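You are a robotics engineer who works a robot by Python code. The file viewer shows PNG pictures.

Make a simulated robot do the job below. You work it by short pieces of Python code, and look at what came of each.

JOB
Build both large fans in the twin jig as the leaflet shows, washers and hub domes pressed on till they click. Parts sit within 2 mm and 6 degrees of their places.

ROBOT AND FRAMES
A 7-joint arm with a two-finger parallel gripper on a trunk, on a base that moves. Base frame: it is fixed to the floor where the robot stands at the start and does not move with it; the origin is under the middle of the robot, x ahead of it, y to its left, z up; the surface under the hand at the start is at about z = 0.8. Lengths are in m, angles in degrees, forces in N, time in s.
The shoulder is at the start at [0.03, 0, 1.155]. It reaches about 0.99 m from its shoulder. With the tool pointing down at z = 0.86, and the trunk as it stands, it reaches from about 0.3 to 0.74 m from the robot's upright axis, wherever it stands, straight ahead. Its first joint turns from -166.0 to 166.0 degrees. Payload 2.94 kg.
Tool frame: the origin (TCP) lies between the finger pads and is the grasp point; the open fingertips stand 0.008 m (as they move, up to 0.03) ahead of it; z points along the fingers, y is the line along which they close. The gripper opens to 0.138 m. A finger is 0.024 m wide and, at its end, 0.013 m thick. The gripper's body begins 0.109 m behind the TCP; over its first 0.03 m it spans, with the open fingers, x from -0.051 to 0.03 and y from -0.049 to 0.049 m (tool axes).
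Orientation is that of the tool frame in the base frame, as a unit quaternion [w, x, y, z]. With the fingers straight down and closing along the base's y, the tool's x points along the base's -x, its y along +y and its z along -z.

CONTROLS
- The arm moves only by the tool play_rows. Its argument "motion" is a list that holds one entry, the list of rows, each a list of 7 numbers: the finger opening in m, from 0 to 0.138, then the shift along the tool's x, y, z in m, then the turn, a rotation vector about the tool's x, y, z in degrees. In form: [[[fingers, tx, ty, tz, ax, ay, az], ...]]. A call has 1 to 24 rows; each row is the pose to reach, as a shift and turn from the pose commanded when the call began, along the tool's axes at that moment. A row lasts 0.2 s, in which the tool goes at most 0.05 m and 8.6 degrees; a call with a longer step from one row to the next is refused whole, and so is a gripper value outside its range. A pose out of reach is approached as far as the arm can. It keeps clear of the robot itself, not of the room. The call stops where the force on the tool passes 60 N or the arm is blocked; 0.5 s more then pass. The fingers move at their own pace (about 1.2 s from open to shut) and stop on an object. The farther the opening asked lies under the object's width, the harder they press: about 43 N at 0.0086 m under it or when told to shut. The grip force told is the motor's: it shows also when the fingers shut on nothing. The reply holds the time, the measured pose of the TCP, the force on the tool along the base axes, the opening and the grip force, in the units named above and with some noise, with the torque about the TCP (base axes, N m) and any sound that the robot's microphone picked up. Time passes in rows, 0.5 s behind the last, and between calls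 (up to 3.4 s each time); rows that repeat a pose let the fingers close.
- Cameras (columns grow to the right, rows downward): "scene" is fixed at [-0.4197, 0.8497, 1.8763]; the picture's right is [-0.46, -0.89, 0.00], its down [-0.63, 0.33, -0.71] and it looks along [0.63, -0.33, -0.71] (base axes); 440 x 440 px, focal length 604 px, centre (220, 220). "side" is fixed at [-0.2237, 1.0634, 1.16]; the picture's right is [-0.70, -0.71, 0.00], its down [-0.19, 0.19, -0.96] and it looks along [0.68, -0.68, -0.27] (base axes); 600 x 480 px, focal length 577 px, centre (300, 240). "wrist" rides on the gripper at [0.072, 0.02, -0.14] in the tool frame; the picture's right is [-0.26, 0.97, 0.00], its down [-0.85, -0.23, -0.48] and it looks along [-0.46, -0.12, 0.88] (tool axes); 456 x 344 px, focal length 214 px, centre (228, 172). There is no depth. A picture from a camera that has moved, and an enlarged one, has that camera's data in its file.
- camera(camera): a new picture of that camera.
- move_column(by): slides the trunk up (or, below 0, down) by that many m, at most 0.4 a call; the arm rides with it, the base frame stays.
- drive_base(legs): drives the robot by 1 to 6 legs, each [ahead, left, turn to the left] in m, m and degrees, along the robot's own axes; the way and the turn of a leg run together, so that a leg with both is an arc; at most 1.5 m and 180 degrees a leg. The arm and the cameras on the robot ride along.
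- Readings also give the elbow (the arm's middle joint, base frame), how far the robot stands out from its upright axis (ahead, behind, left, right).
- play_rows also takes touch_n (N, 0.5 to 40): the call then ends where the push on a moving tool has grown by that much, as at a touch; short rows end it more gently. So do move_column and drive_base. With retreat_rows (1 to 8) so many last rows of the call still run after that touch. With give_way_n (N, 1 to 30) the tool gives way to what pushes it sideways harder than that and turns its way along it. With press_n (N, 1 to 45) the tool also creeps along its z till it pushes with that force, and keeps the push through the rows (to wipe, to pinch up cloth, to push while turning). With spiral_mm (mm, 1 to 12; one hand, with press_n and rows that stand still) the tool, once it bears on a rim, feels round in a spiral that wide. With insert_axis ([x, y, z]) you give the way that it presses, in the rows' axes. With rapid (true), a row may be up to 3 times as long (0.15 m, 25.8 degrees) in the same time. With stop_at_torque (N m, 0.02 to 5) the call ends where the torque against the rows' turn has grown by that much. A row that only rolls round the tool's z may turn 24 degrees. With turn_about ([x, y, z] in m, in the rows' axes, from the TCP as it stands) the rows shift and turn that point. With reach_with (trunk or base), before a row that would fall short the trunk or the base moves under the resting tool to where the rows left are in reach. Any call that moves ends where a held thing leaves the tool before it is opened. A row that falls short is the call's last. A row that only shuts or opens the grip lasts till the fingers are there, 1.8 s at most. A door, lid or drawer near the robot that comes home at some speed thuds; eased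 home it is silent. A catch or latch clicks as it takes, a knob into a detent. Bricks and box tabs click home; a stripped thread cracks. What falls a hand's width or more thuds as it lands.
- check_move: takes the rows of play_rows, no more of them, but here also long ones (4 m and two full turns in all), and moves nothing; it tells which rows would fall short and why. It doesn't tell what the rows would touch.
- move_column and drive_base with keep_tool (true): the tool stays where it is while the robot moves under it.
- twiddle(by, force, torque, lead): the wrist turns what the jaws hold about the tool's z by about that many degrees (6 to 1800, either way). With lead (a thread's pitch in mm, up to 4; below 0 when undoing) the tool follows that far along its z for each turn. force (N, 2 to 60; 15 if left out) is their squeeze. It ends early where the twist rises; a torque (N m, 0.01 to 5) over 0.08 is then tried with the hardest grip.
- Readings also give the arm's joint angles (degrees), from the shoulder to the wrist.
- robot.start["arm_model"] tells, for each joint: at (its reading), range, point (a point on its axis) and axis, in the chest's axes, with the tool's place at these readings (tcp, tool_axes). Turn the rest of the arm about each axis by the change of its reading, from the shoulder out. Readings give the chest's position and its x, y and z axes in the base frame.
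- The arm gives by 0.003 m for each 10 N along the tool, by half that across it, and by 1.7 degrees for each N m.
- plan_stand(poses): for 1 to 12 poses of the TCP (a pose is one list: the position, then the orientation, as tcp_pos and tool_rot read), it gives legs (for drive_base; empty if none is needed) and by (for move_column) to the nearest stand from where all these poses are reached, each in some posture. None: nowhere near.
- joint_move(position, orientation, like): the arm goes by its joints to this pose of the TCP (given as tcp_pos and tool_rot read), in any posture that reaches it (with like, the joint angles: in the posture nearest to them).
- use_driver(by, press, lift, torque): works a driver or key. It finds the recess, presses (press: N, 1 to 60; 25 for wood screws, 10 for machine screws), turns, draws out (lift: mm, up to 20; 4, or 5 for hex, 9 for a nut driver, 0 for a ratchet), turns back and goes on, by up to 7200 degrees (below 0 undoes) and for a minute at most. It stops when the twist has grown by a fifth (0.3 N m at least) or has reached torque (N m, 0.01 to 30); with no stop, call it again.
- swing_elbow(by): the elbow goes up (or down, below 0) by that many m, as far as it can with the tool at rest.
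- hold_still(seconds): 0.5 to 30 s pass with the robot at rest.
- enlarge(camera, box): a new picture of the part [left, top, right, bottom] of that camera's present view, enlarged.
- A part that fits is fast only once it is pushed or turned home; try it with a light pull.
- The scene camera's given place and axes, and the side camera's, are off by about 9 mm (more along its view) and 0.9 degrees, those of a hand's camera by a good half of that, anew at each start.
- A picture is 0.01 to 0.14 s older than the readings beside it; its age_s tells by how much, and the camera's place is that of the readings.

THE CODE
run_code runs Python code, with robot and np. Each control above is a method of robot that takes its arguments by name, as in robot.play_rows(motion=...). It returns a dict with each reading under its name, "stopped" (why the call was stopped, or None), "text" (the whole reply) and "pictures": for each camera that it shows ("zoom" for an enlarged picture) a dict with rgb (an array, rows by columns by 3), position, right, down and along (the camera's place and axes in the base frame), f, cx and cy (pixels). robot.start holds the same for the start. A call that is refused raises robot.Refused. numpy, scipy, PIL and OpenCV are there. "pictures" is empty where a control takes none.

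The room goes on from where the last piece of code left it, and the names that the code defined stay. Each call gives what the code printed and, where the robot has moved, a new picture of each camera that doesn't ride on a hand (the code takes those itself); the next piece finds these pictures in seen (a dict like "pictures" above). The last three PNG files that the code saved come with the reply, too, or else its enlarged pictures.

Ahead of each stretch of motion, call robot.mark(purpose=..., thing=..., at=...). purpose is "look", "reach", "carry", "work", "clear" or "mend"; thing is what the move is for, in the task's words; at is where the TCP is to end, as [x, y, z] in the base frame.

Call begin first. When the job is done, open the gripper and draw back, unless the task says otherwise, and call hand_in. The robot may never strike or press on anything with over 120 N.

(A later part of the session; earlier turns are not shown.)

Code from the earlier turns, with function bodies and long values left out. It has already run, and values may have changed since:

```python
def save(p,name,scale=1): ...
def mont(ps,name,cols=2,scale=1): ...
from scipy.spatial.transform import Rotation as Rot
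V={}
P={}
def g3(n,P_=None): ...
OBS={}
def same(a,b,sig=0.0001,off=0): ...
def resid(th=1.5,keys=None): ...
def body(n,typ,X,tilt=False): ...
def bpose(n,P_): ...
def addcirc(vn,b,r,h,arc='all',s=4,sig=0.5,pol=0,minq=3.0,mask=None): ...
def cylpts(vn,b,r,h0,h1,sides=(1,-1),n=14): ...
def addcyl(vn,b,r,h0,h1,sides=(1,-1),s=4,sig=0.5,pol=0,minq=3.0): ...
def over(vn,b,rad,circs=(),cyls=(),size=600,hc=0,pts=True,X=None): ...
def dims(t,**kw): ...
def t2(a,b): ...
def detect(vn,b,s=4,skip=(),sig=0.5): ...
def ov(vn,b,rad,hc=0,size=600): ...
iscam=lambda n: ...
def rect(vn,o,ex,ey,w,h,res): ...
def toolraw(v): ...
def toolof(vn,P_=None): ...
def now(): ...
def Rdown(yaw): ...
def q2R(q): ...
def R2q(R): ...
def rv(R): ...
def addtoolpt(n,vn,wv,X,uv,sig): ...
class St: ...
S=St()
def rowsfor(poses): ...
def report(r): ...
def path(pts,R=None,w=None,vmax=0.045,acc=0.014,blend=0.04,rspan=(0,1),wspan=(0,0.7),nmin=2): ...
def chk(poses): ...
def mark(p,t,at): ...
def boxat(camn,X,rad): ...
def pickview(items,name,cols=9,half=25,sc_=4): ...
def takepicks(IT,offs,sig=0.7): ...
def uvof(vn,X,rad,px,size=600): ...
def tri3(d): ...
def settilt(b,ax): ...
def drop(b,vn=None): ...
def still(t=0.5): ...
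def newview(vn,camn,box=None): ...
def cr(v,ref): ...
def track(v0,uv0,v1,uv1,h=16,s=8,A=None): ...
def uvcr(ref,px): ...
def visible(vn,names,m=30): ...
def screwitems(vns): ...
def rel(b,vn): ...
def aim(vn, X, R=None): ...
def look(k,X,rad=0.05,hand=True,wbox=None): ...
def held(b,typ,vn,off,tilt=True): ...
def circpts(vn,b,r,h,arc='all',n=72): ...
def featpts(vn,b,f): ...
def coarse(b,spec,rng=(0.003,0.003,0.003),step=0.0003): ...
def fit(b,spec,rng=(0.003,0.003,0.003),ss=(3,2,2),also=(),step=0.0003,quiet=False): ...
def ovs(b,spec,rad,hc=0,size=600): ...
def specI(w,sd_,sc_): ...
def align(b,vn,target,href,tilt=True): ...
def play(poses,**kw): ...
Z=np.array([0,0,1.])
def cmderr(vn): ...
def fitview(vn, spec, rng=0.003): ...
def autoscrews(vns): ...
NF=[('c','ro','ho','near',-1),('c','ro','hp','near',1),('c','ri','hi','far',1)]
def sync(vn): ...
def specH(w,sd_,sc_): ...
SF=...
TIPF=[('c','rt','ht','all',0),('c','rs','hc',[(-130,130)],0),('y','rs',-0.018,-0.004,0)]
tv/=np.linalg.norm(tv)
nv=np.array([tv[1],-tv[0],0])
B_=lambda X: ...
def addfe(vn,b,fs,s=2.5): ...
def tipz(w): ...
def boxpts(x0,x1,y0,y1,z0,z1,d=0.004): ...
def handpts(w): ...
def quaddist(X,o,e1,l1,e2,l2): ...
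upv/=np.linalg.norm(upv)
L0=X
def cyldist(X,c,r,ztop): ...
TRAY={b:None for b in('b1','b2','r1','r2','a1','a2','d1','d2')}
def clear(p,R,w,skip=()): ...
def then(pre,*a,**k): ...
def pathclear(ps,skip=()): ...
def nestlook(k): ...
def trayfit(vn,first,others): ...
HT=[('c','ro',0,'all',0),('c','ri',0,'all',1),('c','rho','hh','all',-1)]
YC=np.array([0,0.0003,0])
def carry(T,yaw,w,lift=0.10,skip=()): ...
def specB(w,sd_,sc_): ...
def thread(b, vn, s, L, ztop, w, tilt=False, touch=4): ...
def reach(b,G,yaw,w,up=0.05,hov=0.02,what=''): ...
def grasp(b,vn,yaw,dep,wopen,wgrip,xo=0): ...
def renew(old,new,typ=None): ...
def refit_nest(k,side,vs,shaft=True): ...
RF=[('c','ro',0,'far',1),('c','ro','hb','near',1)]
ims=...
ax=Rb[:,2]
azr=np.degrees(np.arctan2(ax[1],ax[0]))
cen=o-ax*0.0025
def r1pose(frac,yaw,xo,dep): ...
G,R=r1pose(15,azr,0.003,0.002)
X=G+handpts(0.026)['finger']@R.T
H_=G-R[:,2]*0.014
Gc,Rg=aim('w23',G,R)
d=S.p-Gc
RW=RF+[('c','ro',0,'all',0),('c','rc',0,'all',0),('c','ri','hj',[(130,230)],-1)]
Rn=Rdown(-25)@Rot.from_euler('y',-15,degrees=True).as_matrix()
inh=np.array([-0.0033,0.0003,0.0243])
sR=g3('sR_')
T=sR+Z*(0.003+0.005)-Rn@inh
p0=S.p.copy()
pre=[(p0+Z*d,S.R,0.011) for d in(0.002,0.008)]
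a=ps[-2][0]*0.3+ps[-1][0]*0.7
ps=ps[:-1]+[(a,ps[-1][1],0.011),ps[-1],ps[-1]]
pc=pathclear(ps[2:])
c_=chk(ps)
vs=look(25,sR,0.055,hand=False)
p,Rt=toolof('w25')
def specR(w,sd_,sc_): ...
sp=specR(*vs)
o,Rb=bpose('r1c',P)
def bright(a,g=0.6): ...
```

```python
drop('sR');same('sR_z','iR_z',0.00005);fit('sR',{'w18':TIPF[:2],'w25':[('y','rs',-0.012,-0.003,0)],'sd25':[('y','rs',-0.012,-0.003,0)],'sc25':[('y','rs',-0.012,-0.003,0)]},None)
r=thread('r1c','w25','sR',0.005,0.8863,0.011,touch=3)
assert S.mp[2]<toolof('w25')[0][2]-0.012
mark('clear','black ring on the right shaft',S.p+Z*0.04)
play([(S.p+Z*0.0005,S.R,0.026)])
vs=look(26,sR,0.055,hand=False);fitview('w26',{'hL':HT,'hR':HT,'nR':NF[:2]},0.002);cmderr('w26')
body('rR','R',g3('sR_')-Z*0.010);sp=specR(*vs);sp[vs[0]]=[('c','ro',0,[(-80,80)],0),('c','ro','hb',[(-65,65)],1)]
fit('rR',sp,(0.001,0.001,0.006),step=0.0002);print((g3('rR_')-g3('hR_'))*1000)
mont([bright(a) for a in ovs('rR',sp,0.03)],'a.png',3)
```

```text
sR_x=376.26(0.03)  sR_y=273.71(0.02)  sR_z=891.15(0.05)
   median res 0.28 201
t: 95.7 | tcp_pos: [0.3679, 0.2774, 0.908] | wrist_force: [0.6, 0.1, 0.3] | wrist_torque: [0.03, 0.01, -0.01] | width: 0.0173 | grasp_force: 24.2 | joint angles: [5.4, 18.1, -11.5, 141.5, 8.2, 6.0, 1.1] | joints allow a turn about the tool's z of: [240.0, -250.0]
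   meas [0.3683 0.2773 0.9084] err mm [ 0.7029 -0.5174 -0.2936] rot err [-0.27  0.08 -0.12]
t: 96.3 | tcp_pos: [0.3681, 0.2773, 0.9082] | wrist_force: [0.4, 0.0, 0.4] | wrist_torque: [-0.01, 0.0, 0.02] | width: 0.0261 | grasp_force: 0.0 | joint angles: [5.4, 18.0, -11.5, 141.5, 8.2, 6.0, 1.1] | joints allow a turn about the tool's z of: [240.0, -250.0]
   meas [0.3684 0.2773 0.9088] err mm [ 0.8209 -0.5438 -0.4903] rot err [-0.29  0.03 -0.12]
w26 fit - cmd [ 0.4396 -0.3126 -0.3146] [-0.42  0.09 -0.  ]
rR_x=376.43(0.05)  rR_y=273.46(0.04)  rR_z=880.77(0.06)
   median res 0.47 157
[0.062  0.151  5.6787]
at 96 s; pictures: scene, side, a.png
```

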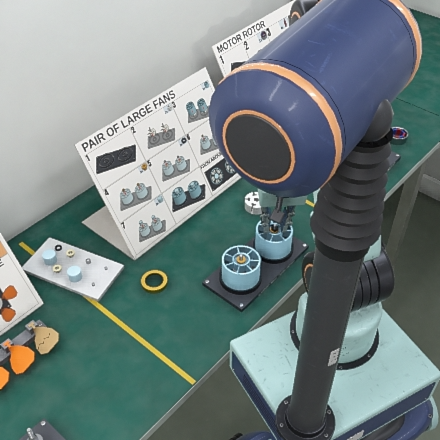

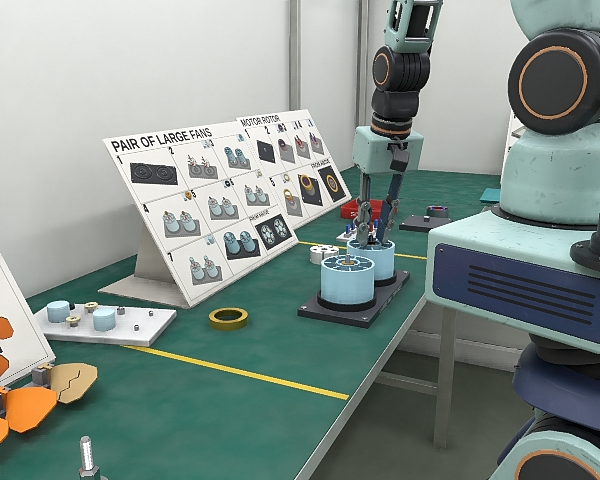

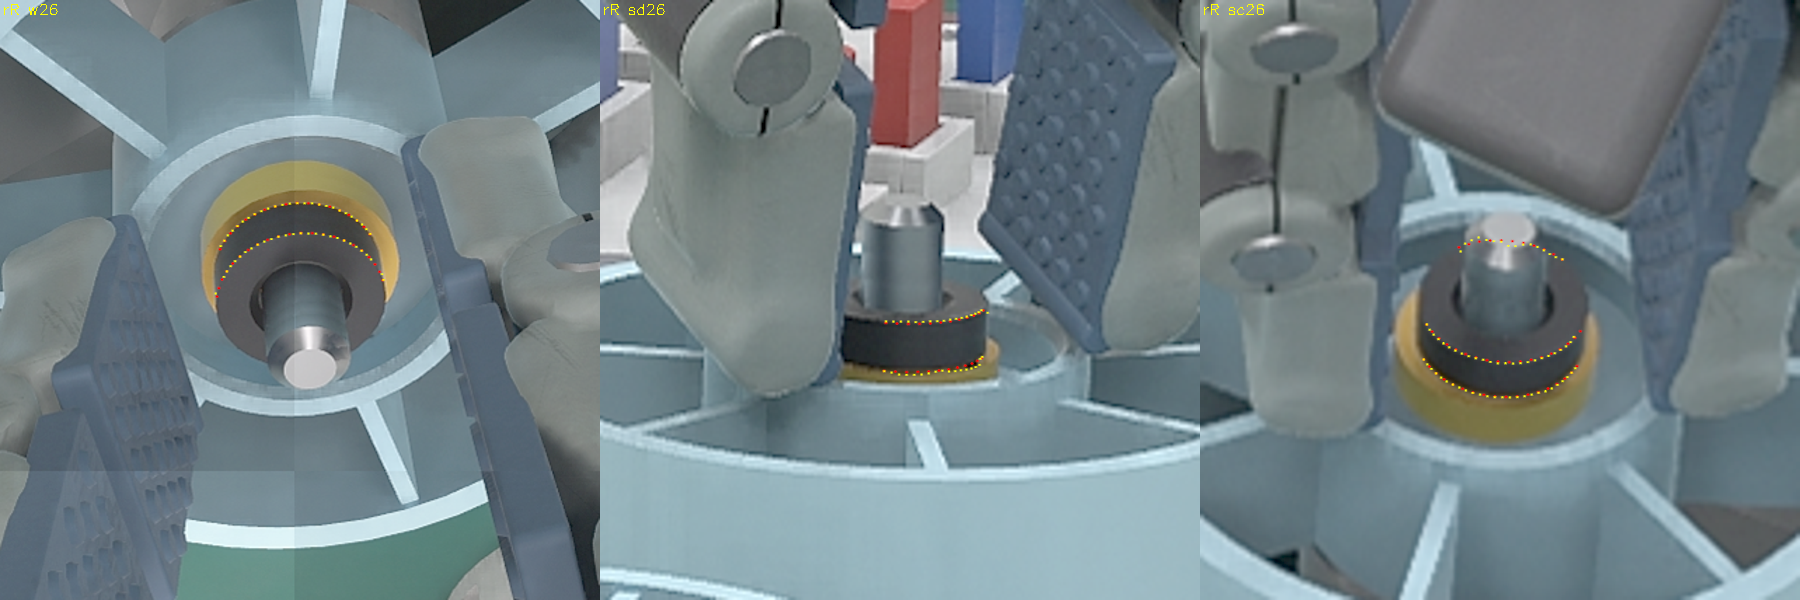

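```python
sync('w26');r2=g3('r2_');G=r2+Z*(tipz(0.0168)-0.0036)
print(clear(G,Rdown(-17),0.026,['r2']))
reach('r2',G,-17,0.026,up=0.055,hov=0.016,what='black ring for the left fan')
vs=look(27,r2,0.05,hand=False);trayfit('w27','r2',['a2','a1','d1']);save(V['w27'],'a.png',0.5)
mont(ovs('r2',{v:RF for v in vs},0.045),'b.png',3)
```

```text
[('d2 knuckle', 4.8), ('a2 finger', 8.2), ('d2 finger', 8.3), ('a2 knuckle', 14.2)]
23 [(('L1 finger', 0.1), 13), (('L1 knuckle', 3.1), 14), (('L1 finger', 4.1), 12)]
Traceback (most recent call last):
  File "code57", line 4, in <module>
    reach('r2',G,-17,0.026,up=0.055,hov=0.016,what='black ring for the left fan')
    ~~~~~^^^^^^^^^^^^^^^^^^^^^^^^^^^^^^^^^^^^^^^^^^^^^^^^^^^^^^^^^^^^^^^^^^^^^^^^
  File "code48", line 16, in reach
    pc=pathclear(ps,[b]);print(len(ps),pc);assert pc[0][0][1]>2.5;c_=chk(ps);assert 'every row' in c_,c_
                                                  ^^^^^^^^^^^^^^^
AssertionError
at 96 s; pictures: none, as the robot has not moved
```

```python
def benchpt(n,t,z): return nv*n+tv*t+Z*z
def via(G,z): return [benchpt(0.66,0.47,z)] if G@nv>0.75 else []
def dense(ps):
    out=[]
    for a,b in zip([(S.p,S.R,S.w)]+ps,ps): out+=[((a[0]+b[0])/2,b[1],b[2]),b]
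    return out
def leafclear(ps):
    m=[]
    for p,R,w in dense(ps):
        X=p+np.concatenate(list(handpts(max(w,0.02)).values()))@R.T
        m.append(min(quaddist(X,g3('l1BL_'),-tv,0.42,upv,0.3),quaddist(X,L0,tv,0.42,upv,0.3)))
    return min(m)
def ease(ps):
    a=ps[-2][0]*0.3+ps[-1][0]*0.7;return ps[:-1]+[(a,ps[-1][1],ps[-1][2]),ps[-1],ps[-1]]
def reach(b,G,yaw,w,up=0.05,hov=0.02,what=''):
    mark('reach',what,G)
    ps=ease(then([(S.p+Z*0.003,S.R,S.w)],[S.p+Z*up]+via(G,0.935)+[np.r_[G[:2],0.92],G+Z*hov],Rdown(yaw),w,acc=0.011,vmax=0.046,blend=0.035,rspan=(0.1,0.7),wspan=(0.2,0.7)))
    pc=pathclear(ps,[b]);lc=leafclear(ps);print(len(ps),pc,lc);assert pc[0][0][1]>2.5 and lc>0.02;c_=chk(ps);assert 'every row' in c_,c_
    return play(ps)
def carry(T,yaw,w,skip=()):
    p0=S.p.copy();pre=[(p0+Z*d,S.R,w) for d in(0.002,)]
    ps=ease(then(pre,[np.r_[p0[:2],0.925]]+via(p0,0.94)+[T+Z*0.04,T],Rdown(yaw),w,vmax=0.046,acc=0.011,blend=0.035,rspan=(0.2,0.85)))
    pc=pathclear(ps,skip);lc=leafclear(ps);print(len(ps),pc,lc);assert lc>0.02;c_=chk(ps);assert 'every row' in c_,c_
    return play(ps)
reach('r2',G,-17,0.026,up=0.06,hov=0.016,what='black ring for the left fan')
vs=look(27,r2,0.05,hand=False);trayfit('w27','r2',['a2','a1','d1']);save(V['w27'],'a.png',0.5)
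mont(ovs('r2',{v:RF for v in vs},0.045),'b.png',3)
```

```text
22 [(('d2 finger', 8.3), 18), (('d2 finger', 8.3), 19), (('d2 finger', 8.3), 20)] 0.039483238657037276
t: 100.8 | tcp_pos: [0.6211, 0.719, 0.8566] | wrist_force: [0.3, 0.6, 0.7] | wrist_torque: [-0.01, -0.03, 0.03] | width: 0.0261 | grasp_force: 0.0 | joint angles: [-30.8, 71.1, -6.5, 42.9, 6.7, 66.3, 43.0] | joints allow a turn about the tool's z of: [140.0, -230.0]
   meas [0.62   0.7194 0.8563] err mm [-0.0903  2.4657 -0.5398] rot err [-0.09 -0.    0.02]
w27 fit - cmd [ 0.0985  1.4833 -0.381 ] [-0.04 -0.03  0.  ]
(array([-0.0003, -0.0014,  0.0404]), array([-0.0006, -0.0005, -1.    ]))
('c', 'r2', 'ro', 'hb', 'w27') 29 (1.47, 1.52)
('c', 'a1', 'ri', 'hi', 'w27') 36 (1.58, 1.58)
('c', 'd1', 'ro', 'hc', 'w27') 8 (1.87, 1.95)
at 101 s; pictures: scene, side, a.png, b.png
```

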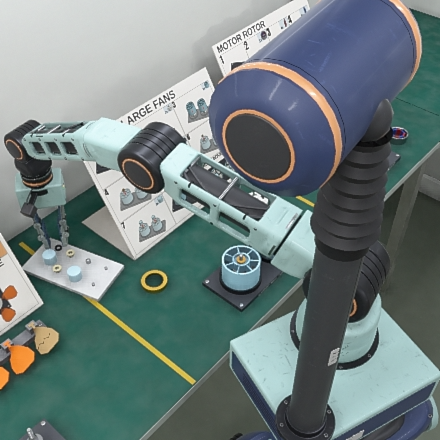

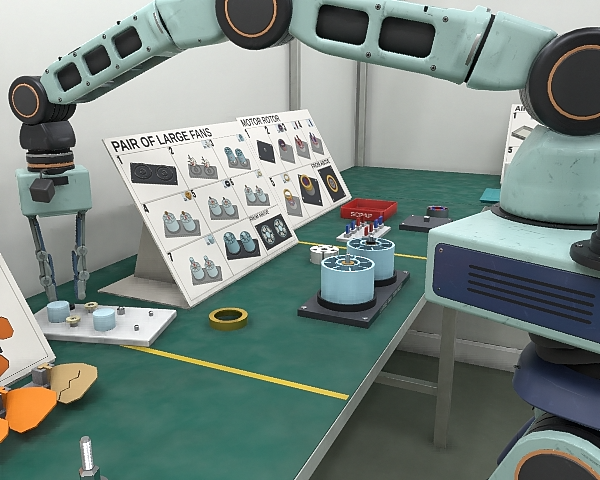

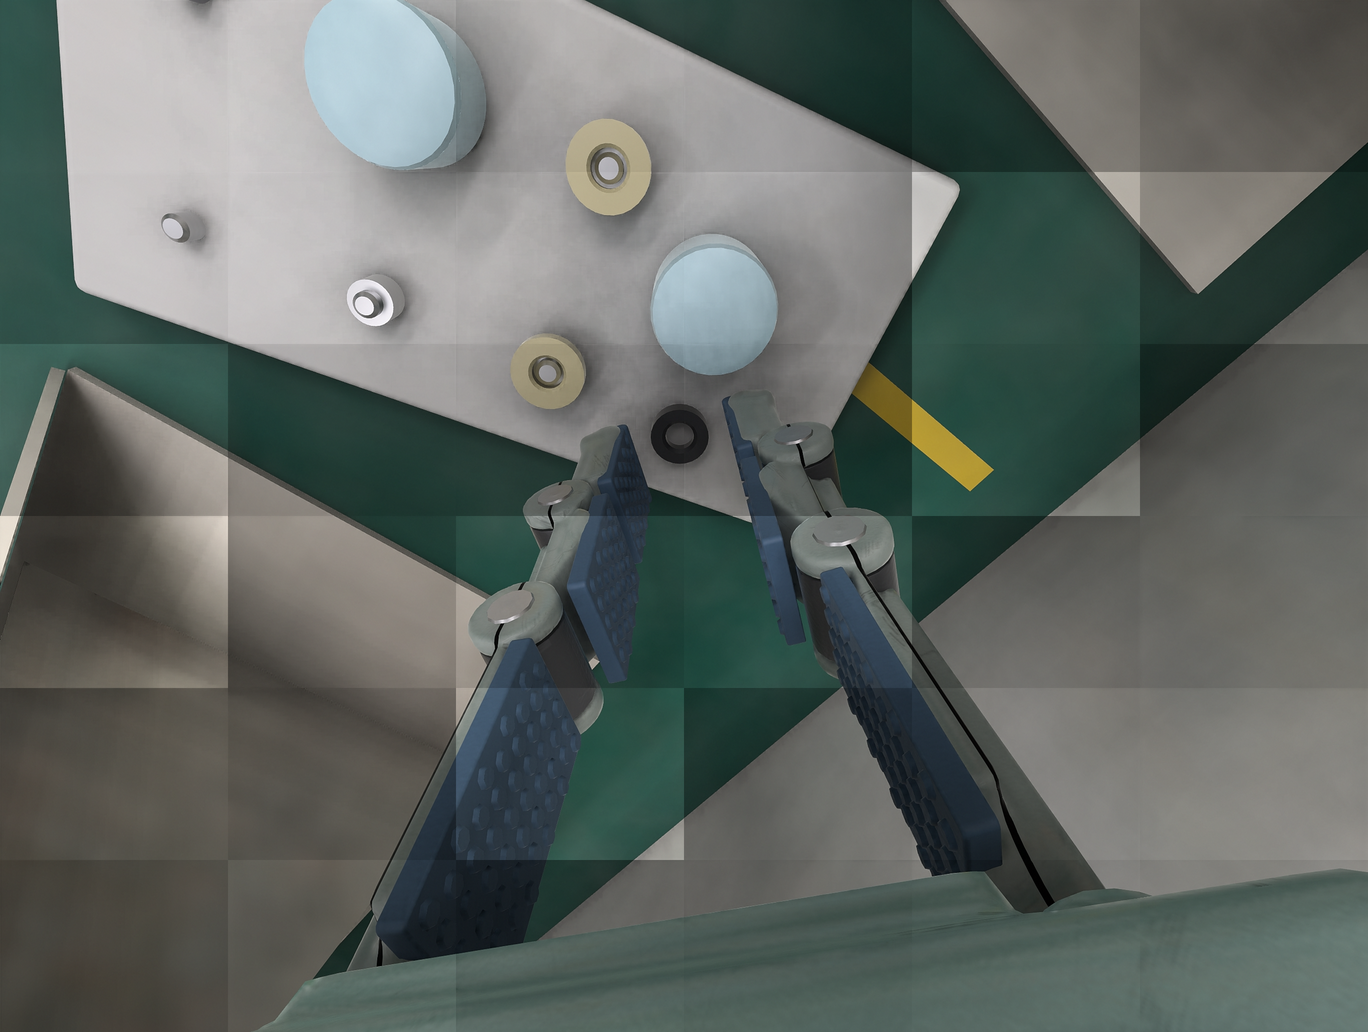

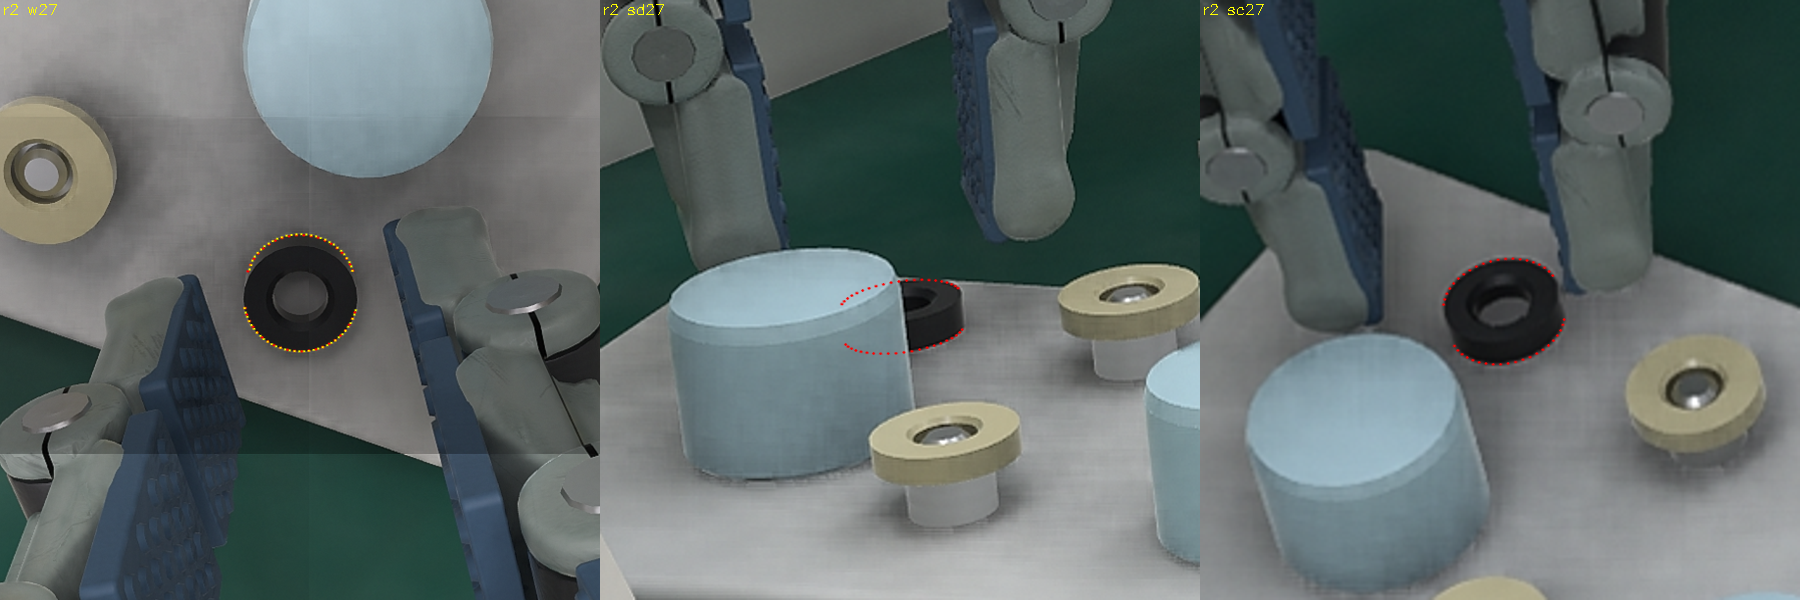

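```python
sync('w27')
grasp('r2','w27',-17,0.0036,0.026,0.011)
TRAY.pop('r2')
sL=g3('sL_');off=tipz(0.0168)-0.0036
T=sL+Z*(0.002+0.005+off)-Rdown(-20)@YC
mark('carry','black ring onto the left shaft',[T[0],T[1],0.882+off])
carry(T,-20,0.011)
vs=look(28,sL,0.055,hand=False);fitview('w28',{'hL':HT,'hR':HT,'nL':NF[:2]},0.003);cmderr('w28')
held('r2c','R','w28',[0,0.0003,off]);sp=specR(*vs);fit('r2c',sp,(0.002,0.002,0.002),step=0.0002);print(rel('r2c','w28'))
o,Rb=bpose('r2c',P);print('foot - shaft',(o-Rb[:,2]*0.005-g3('sL_'))*1000)
mont([bright(a) for a in ovs('r2c',sp,0.025,-0.003)]+[over(v,'sL',0.025,[('rt','ht'),('rs','hc')],[('rs',-0.012,-0.002)]) for v in vs],'a.png',3)
```

```text
t: 103.1 | tcp_pos: [0.6197, 0.7157, 0.8415] | wrist_force: [0.0, -0.2, 0.2] | mean force: [-0.13, -0.07, -0.01] | wrist_torque: [0.03, 0.01, 0.01] | width: 0.0173 | grasp_force: 24.8 | joint angles: [-30.7, 72.0, -6.4, 43.9, 6.7, 64.4, 42.7] | joints allow a turn about the tool's z of: [140.0, -230.0]
   meas [0.6199 0.7149 0.8402] err mm [-0.1528 -1.704  -0.6319] rot err [-0.15 -0.12 -0.07]
20 [(('d2 knuckle', 6.5), 0), (('d2 finger', 8.3), 1), (('d2 finger', 8.4), 2)] 0.03904035815031657
t: 107.2 | tcp_pos: [0.3346, 0.3869, 0.9231] | wrist_force: [-0.1, 0.3, 0.5] | wrist_torque: [0.0, -0.04, 0.0] | width: 0.0173 | grasp_force: 25.1 | joint angles: [-11.0, 15.7, -13.0, 137.9, 7.6, 27.0, 11.4] | joints allow a turn about the tool's z of: [220.0, -250.0]
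   meas [0.334  0.3852 0.9223] err mm [-0.3453 -1.1034 -0.6149] rot err [-0.04 -0.08  0.19]
w28 fit - cmd [-0.2594 -0.5623  0.4255] [-0.22 -0.05  0.13]
r2c_x=334.29(0.04)  r2c_y=385.85(0.03)  r2c_z=898.62(0.06)  r2c_tx=-6.25(6.51)  r2c_ty=8.67(5.53)
   median res 0.45 258
(array([-0.0001,  0.0003,  0.0247]), array([-0.0081,  0.0054, -1.    ]))
foot - shaft [-0.1772 -0.7675  2.4572]
at 107 s; pictures: scene, side, a.png
```

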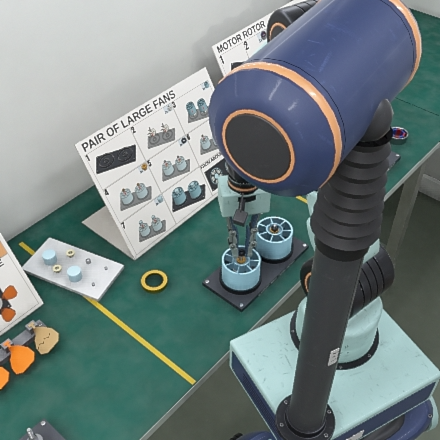

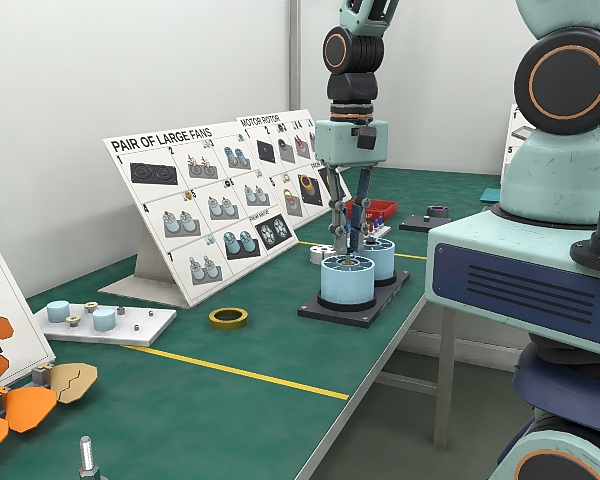

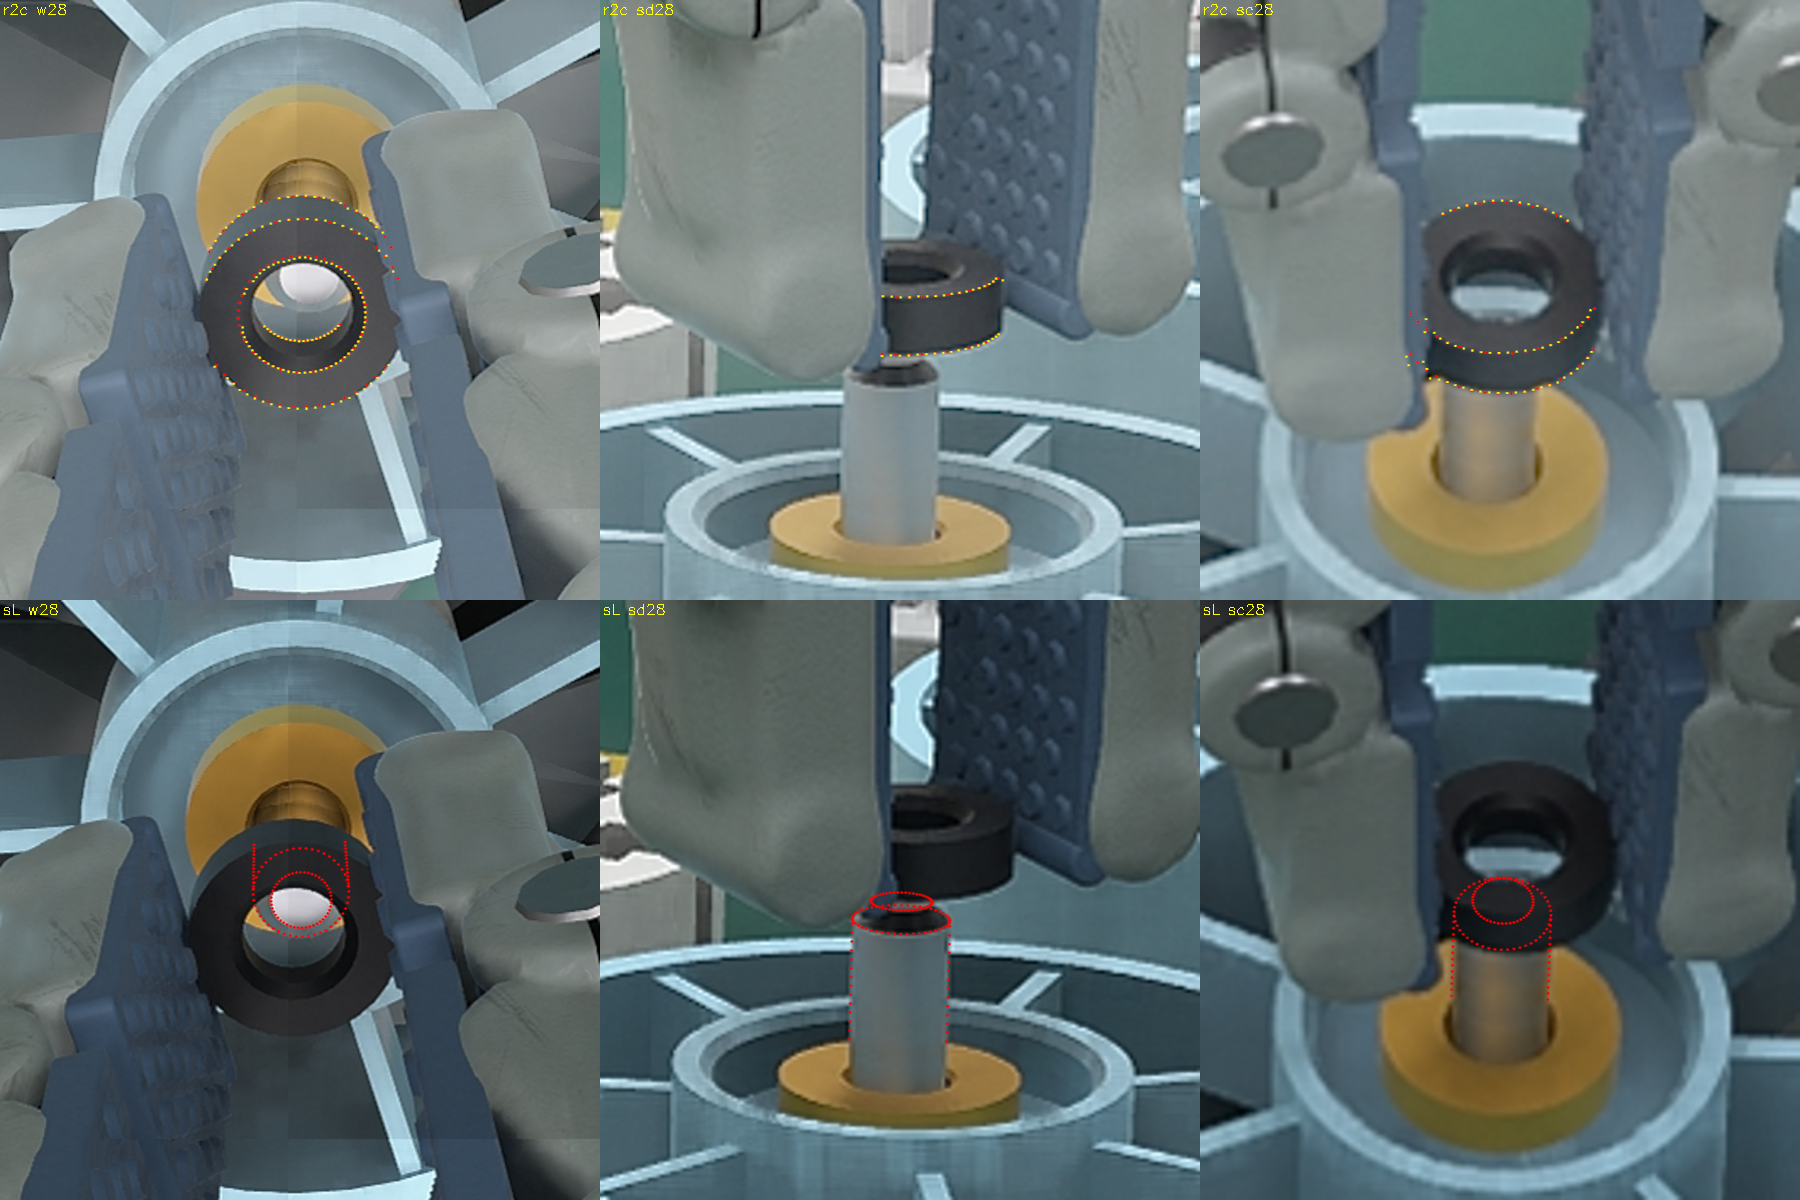

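```python
r=thread('r2c','w28','sL',0.005,0.8822,0.011,touch=3)
assert S.mp[2]<toolof('w28')[0][2]-0.013
mark('clear','black ring on the left shaft',S.p+Z*0.04)
play([(S.p+Z*0.0005,S.R,0.031)])
vs=look(29,sL,0.055,hand=False);fitview('w29',{'hL':HT,'hR':HT,'nL':NF[:2]},0.002);cmderr('w29')
body('rL','R',g3('sL_')-Z*0.010);sp=specR(*vs);sp[vs[0]]=[('c','ro',0,[(-80,80)],0),('c','ro','hb',[(-65,65)],1)]
fit('rL',sp,(0.001,0.001,0.003),step=0.0002);d=(g3('rL_')-g3('hL_'))*1000;print(d)
ims=[bright(a) for a in ovs('rL',sp,0.03)];mont(ims,'a.png',3)
assert abs(d[2]-6)<0.7
sync('w29');a1=g3('a1_');G=a1+Z*(tipz(0.0196)-0.0055)
print(clear(G,Rdown(12),0.031,['a1']))
reach('a1',G,12,0.031,up=0.06,hov=0.016,what='washer for the right fan')
SF['W']=SF['W'][:2];SF['D']=SF['D'][:1]
vs=look(30,a1,0.05,hand=False);trayfit('w30','a1',['a2','d2','d1']);save(V['w30'],'b.png',0.5)
mont(ovs('a1',{v:SF['W'] for v in vs},0.045),'c.png',3)
```

```text
t: 108.9 | tcp_pos: [0.3344, 0.3865, 0.9195] | wrist_force: [0.8, -0.3, 0.0] | wrist_torque: [0.03, 0.02, 0.01] | width: 0.0173 | grasp_force: 25.3 | joint angles: [-10.7, 16.5, -12.7, 138.0, 8.1, 26.1, 11.0] | joints allow a turn about the tool's z of: [220.0, -250.0] | stopped in row 6: the force on the tool changed by as much as was asked; the commanded pose now lies on the row's line, as far along as the tool got
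   meas [0.3336 0.3857 0.918 ] err mm [-0.6224 -0.786  11.1067] rot err [-0.1  -0.06  0.16]
   stopped: stopped in row 6: the force on the tool changed by as much as was asked; the commanded pose now lies on the row's line, as far along as the tool got
Traceback (most recent call last):
  File "code60", line 3, in <module>
    assert S.mp[2]<toolof('w28')[0][2]-0.013
           ^^^^^^^^^^^^^^^^^^^^^^^^^^^^^^^^^
AssertionError
at 109 s; pictures: scene, side
```

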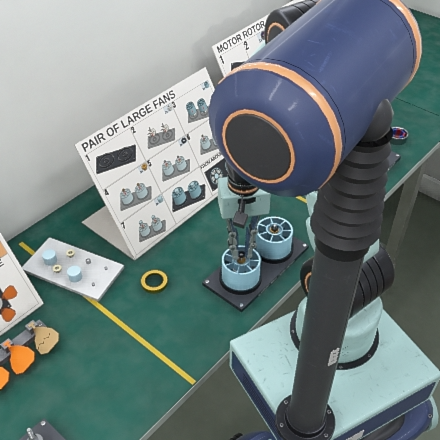

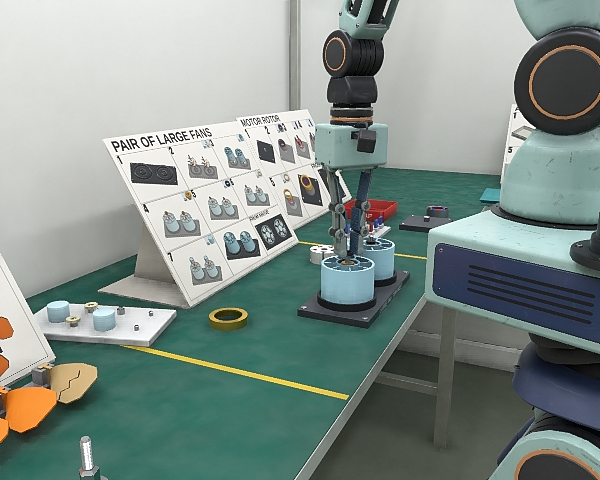

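```python
vs=look(29,sL,0.055,hand=False);fitview('w29',{'hL':HT,'hR':HT,'nL':NF[:2]},0.003);cmderr('w29')
held('r2d','R','w29',[0,0.0003,off]);sp=specR(*vs);sp[vs[0]]=sp[vs[0]][:3];fit('r2d',sp,(0.002,0.002,0.002),step=0.0002);print(rel('r2d','w29'))
o,Rb=bpose('r2d',P);print('foot - shaft',(o-Rb[:,2]*0.005-g3('sL_'))*1000)
mont([bright(a) for a in ovs('r2d',sp,0.025,-0.003)]+[over(v,'sL',0.025,[('rt','ht'),('rs','hc')],[('rs',-0.012,-0.002)]) for v in vs],'a.png',3)
```

```text
w29 fit - cmd [-0.1162 -0.6341 -0.512 ] [-0.23 -0.04  0.12]
r2d_x=334.33(0.04)  r2d_y=385.99(0.03)  r2d_z=893.93(0.07)  r2d_tx=-11.37(8.25)  r2d_ty=3.64(7.14)
   median res 0.55 242
(array([-0.0001,  0.0003,  0.0246]), array([-0.0016,  0.0085, -1.    ]))
foot - shaft [-0.1153 -0.6498 -2.2296]
at 109 s; pictures: a.png
```

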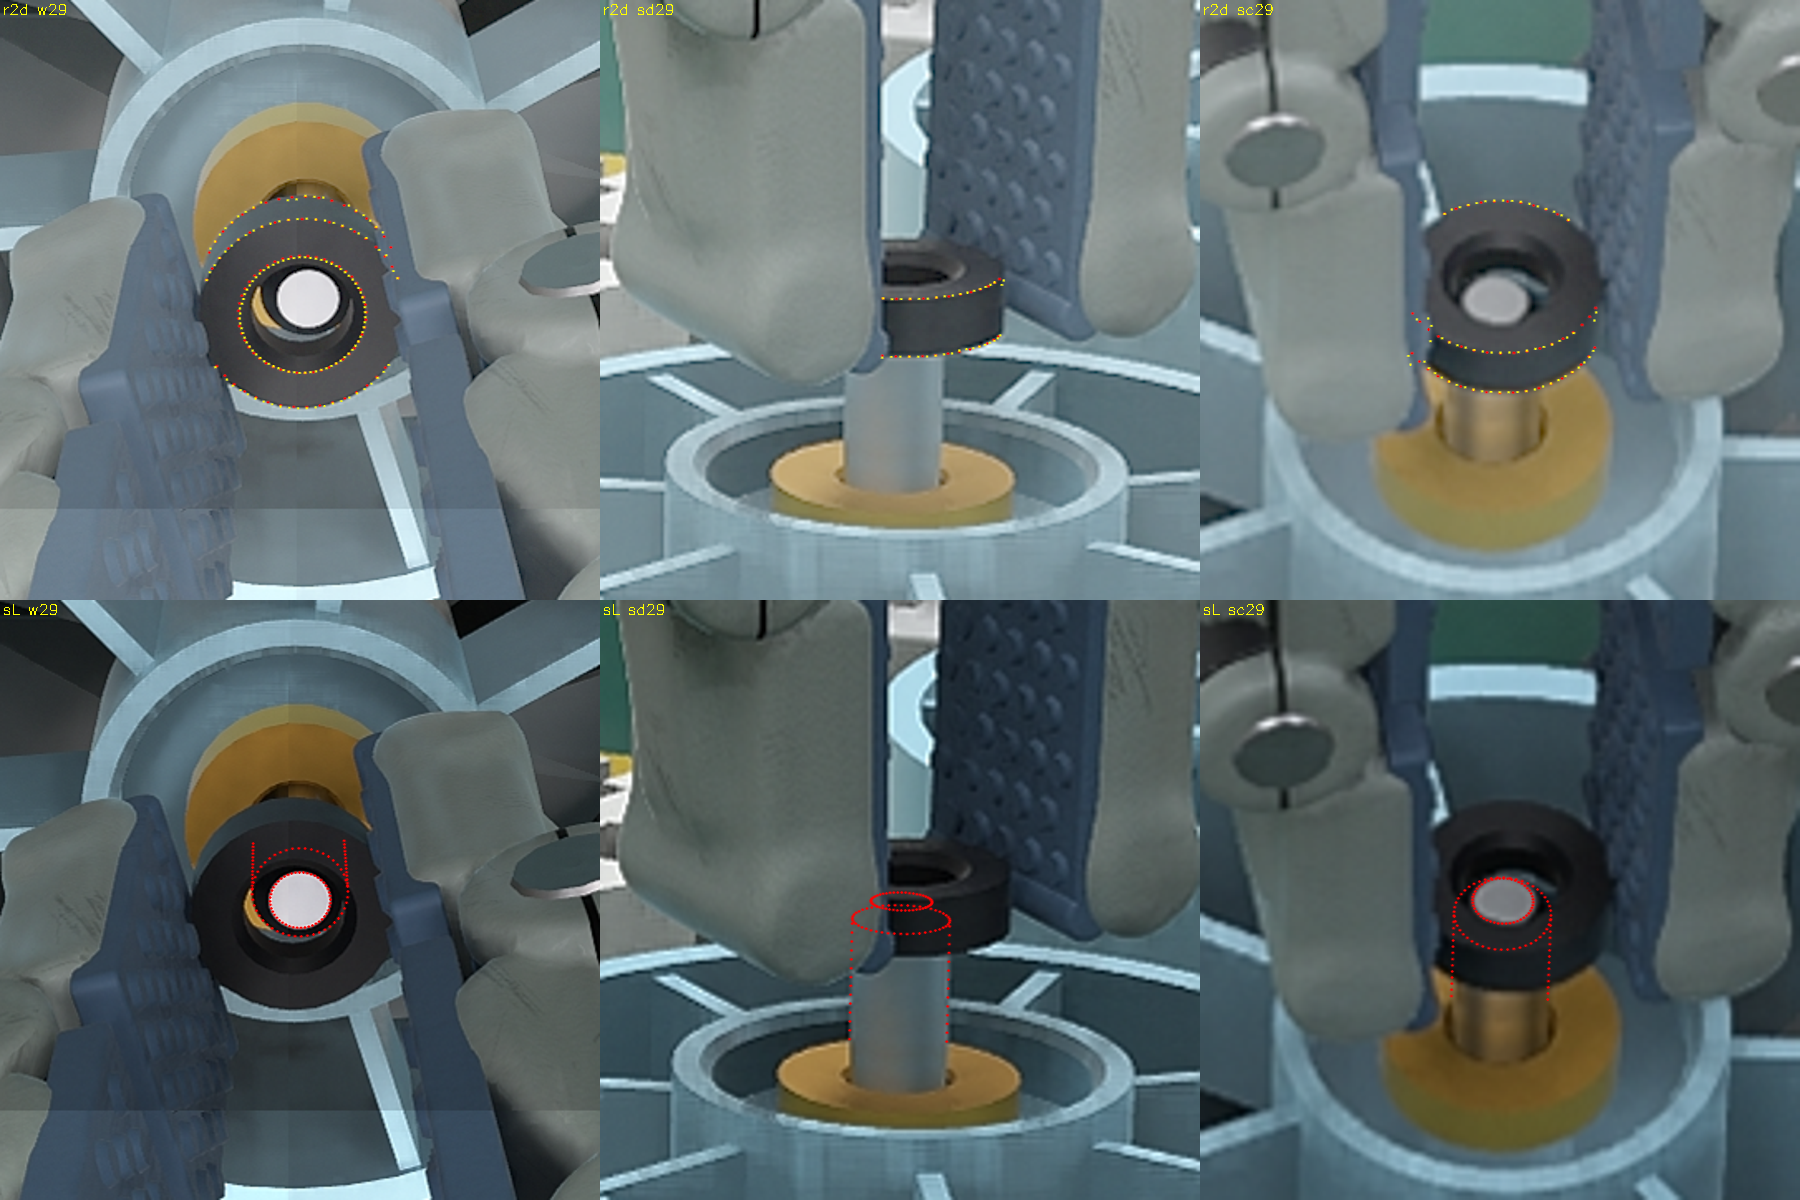

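```python
sync('w29');A,RA=align('r2d','w29',np.r_[g3('sL_')[:2],0.8822],0,False);h=S.p[2]-A[2]
r=play([(A+Z*d,RA,0.011) for d in(h,h-0.001,h-0.003,h-0.006,0.003,0.001,0)],touch_n=6)
assert S.mp[2]<toolof('w29')[0][2]-0.009
mark('clear','black ring on the left shaft',S.p+Z*0.04)
play([(S.p+Z*0.0005,S.R,0.031)])
vs=look(30,sL,0.055,hand=False);fitview('w30',{'hL':HT,'hR':HT,'nL':NF[:2]},0.002);cmderr('w30')
body('rL','R',g3('sL_')-Z*0.010);sp=specR(*vs);sp[vs[0]]=[('c','ro',0,[(-80,80)],0),('c','ro','hb',[(-65,65)],1)]
fit('rL',sp,(0.001,0.001,0.003),step=0.0002);d=(g3('rL_')-g3('hL_'))*1000;print(d)
ims=[bright(a) for a in ovs('rL',sp,0.03)];mont(ims,'a.png',3)
assert abs(d[2]-6)<0.7
sync('w30');a1=g3('a1_');G=a1+Z*(tipz(0.0196)-0.0055)
print(clear(G,Rdown(12),0.031,['a1']))
reach('a1',G,12,0.031,up=0.06,hov=0.016,what='washer for the right fan')
SF['W']=SF['W'][:2];SF['D']=SF['D'][:1]
vs=look(31,a1,0.05,hand=False);trayfit('w31','a1',['a2','d2','d1']);save(V['w31'],'b.png',0.5)
mont(ovs('a1',{v:SF['W'] for v in vs},0.045),'c.png',3)
```

```text
t: 110.5 | tcp_pos: [0.3345, 0.386, 0.9077] | wrist_force: [0.9, -0.1, 0.6] | wrist_torque: [0.01, -0.03, -0.01] | width: 0.0173 | grasp_force: 25.5 | joint angles: [-10.1, 18.4, -11.9, 138.2, 9.1, 24.0, 10.1] | joints allow a turn about the tool's z of: [220.0, -250.0]
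   meas [0.3346 0.387  0.9066] err mm [ 0.3876  0.5208 -0.2267] rot err [ 0.01 -0.02  0.15]
t: 111.7 | tcp_pos: [0.3344, 0.3859, 0.9078] | wrist_force: [-0.1, 0.3, -0.9] | wrist_torque: [-0.02, -0.01, 0.02] | width: 0.0311 | grasp_force: 0.0 | joint angles: [-10.2, 18.4, -12.0, 138.2, 9.2, 24.0, 10.5] | joints allow a turn about the tool's z of: [220.0, -250.0]
   meas [0.334  0.3863 0.9069] err mm [-0.187  -0.1489 -0.4147] rot err [-0.02 -0.01 -0.3 ]
w30 fit - cmd [-0.1852  0.074  -0.2911] [-0.24  0.01 -0.38]
rL_x=334.28(0.03)  rL_y=386.69(0.03)  rL_z=881.09(0.04)
   median res 0.29 152
[0.4576 0.0224 5.9664]
[('a2 finger', 11.3), ('d1 knuckle', 12.8), ('d2 knuckle', 12.8), ('d2 finger', 14.1)]
19 [(('d2 finger', 14.1), 16), (('d2 finger', 14.1), 17), (('d2 finger', 14.1), 18)] 0.032848826589252526
t: 115.7 | tcp_pos: [0.553, 0.7389, 0.8631] | wrist_force: [0.6, 0.6, 0.3] | wrist_torque: [0.0, 0.01, 0.05] | width: 0.0311 | grasp_force: 0.0 | joint angles: [-32.9, 60.2, 0.1, 64.2, -0.3, 55.6, 21.2] | joints allow a turn about the tool's z of: [170.0, -220.0]
   meas [0.5537 0.7401 0.8619] err mm [ 1.1789 -0.2268 -0.402 ] rot err [-0.05 -0.21 -0.09]
w31 fit - cmd [ 0.6231 -1.619  -0.2381] [-0.19 -0.19 -0.03]
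(array([0.0004, 0.0019, 0.0389]), array([-0.0025, -0.0039, -1.    ]))
('c', 'a2', 'ro', 0, 'w31') 16 (1.26, 2.67)
('c', 'a2', 'ro', 'hb', 'w31') 19 (0.23, 1.33)
at 116 s; pictures: scene, side, a.png, b.png, c.png
```

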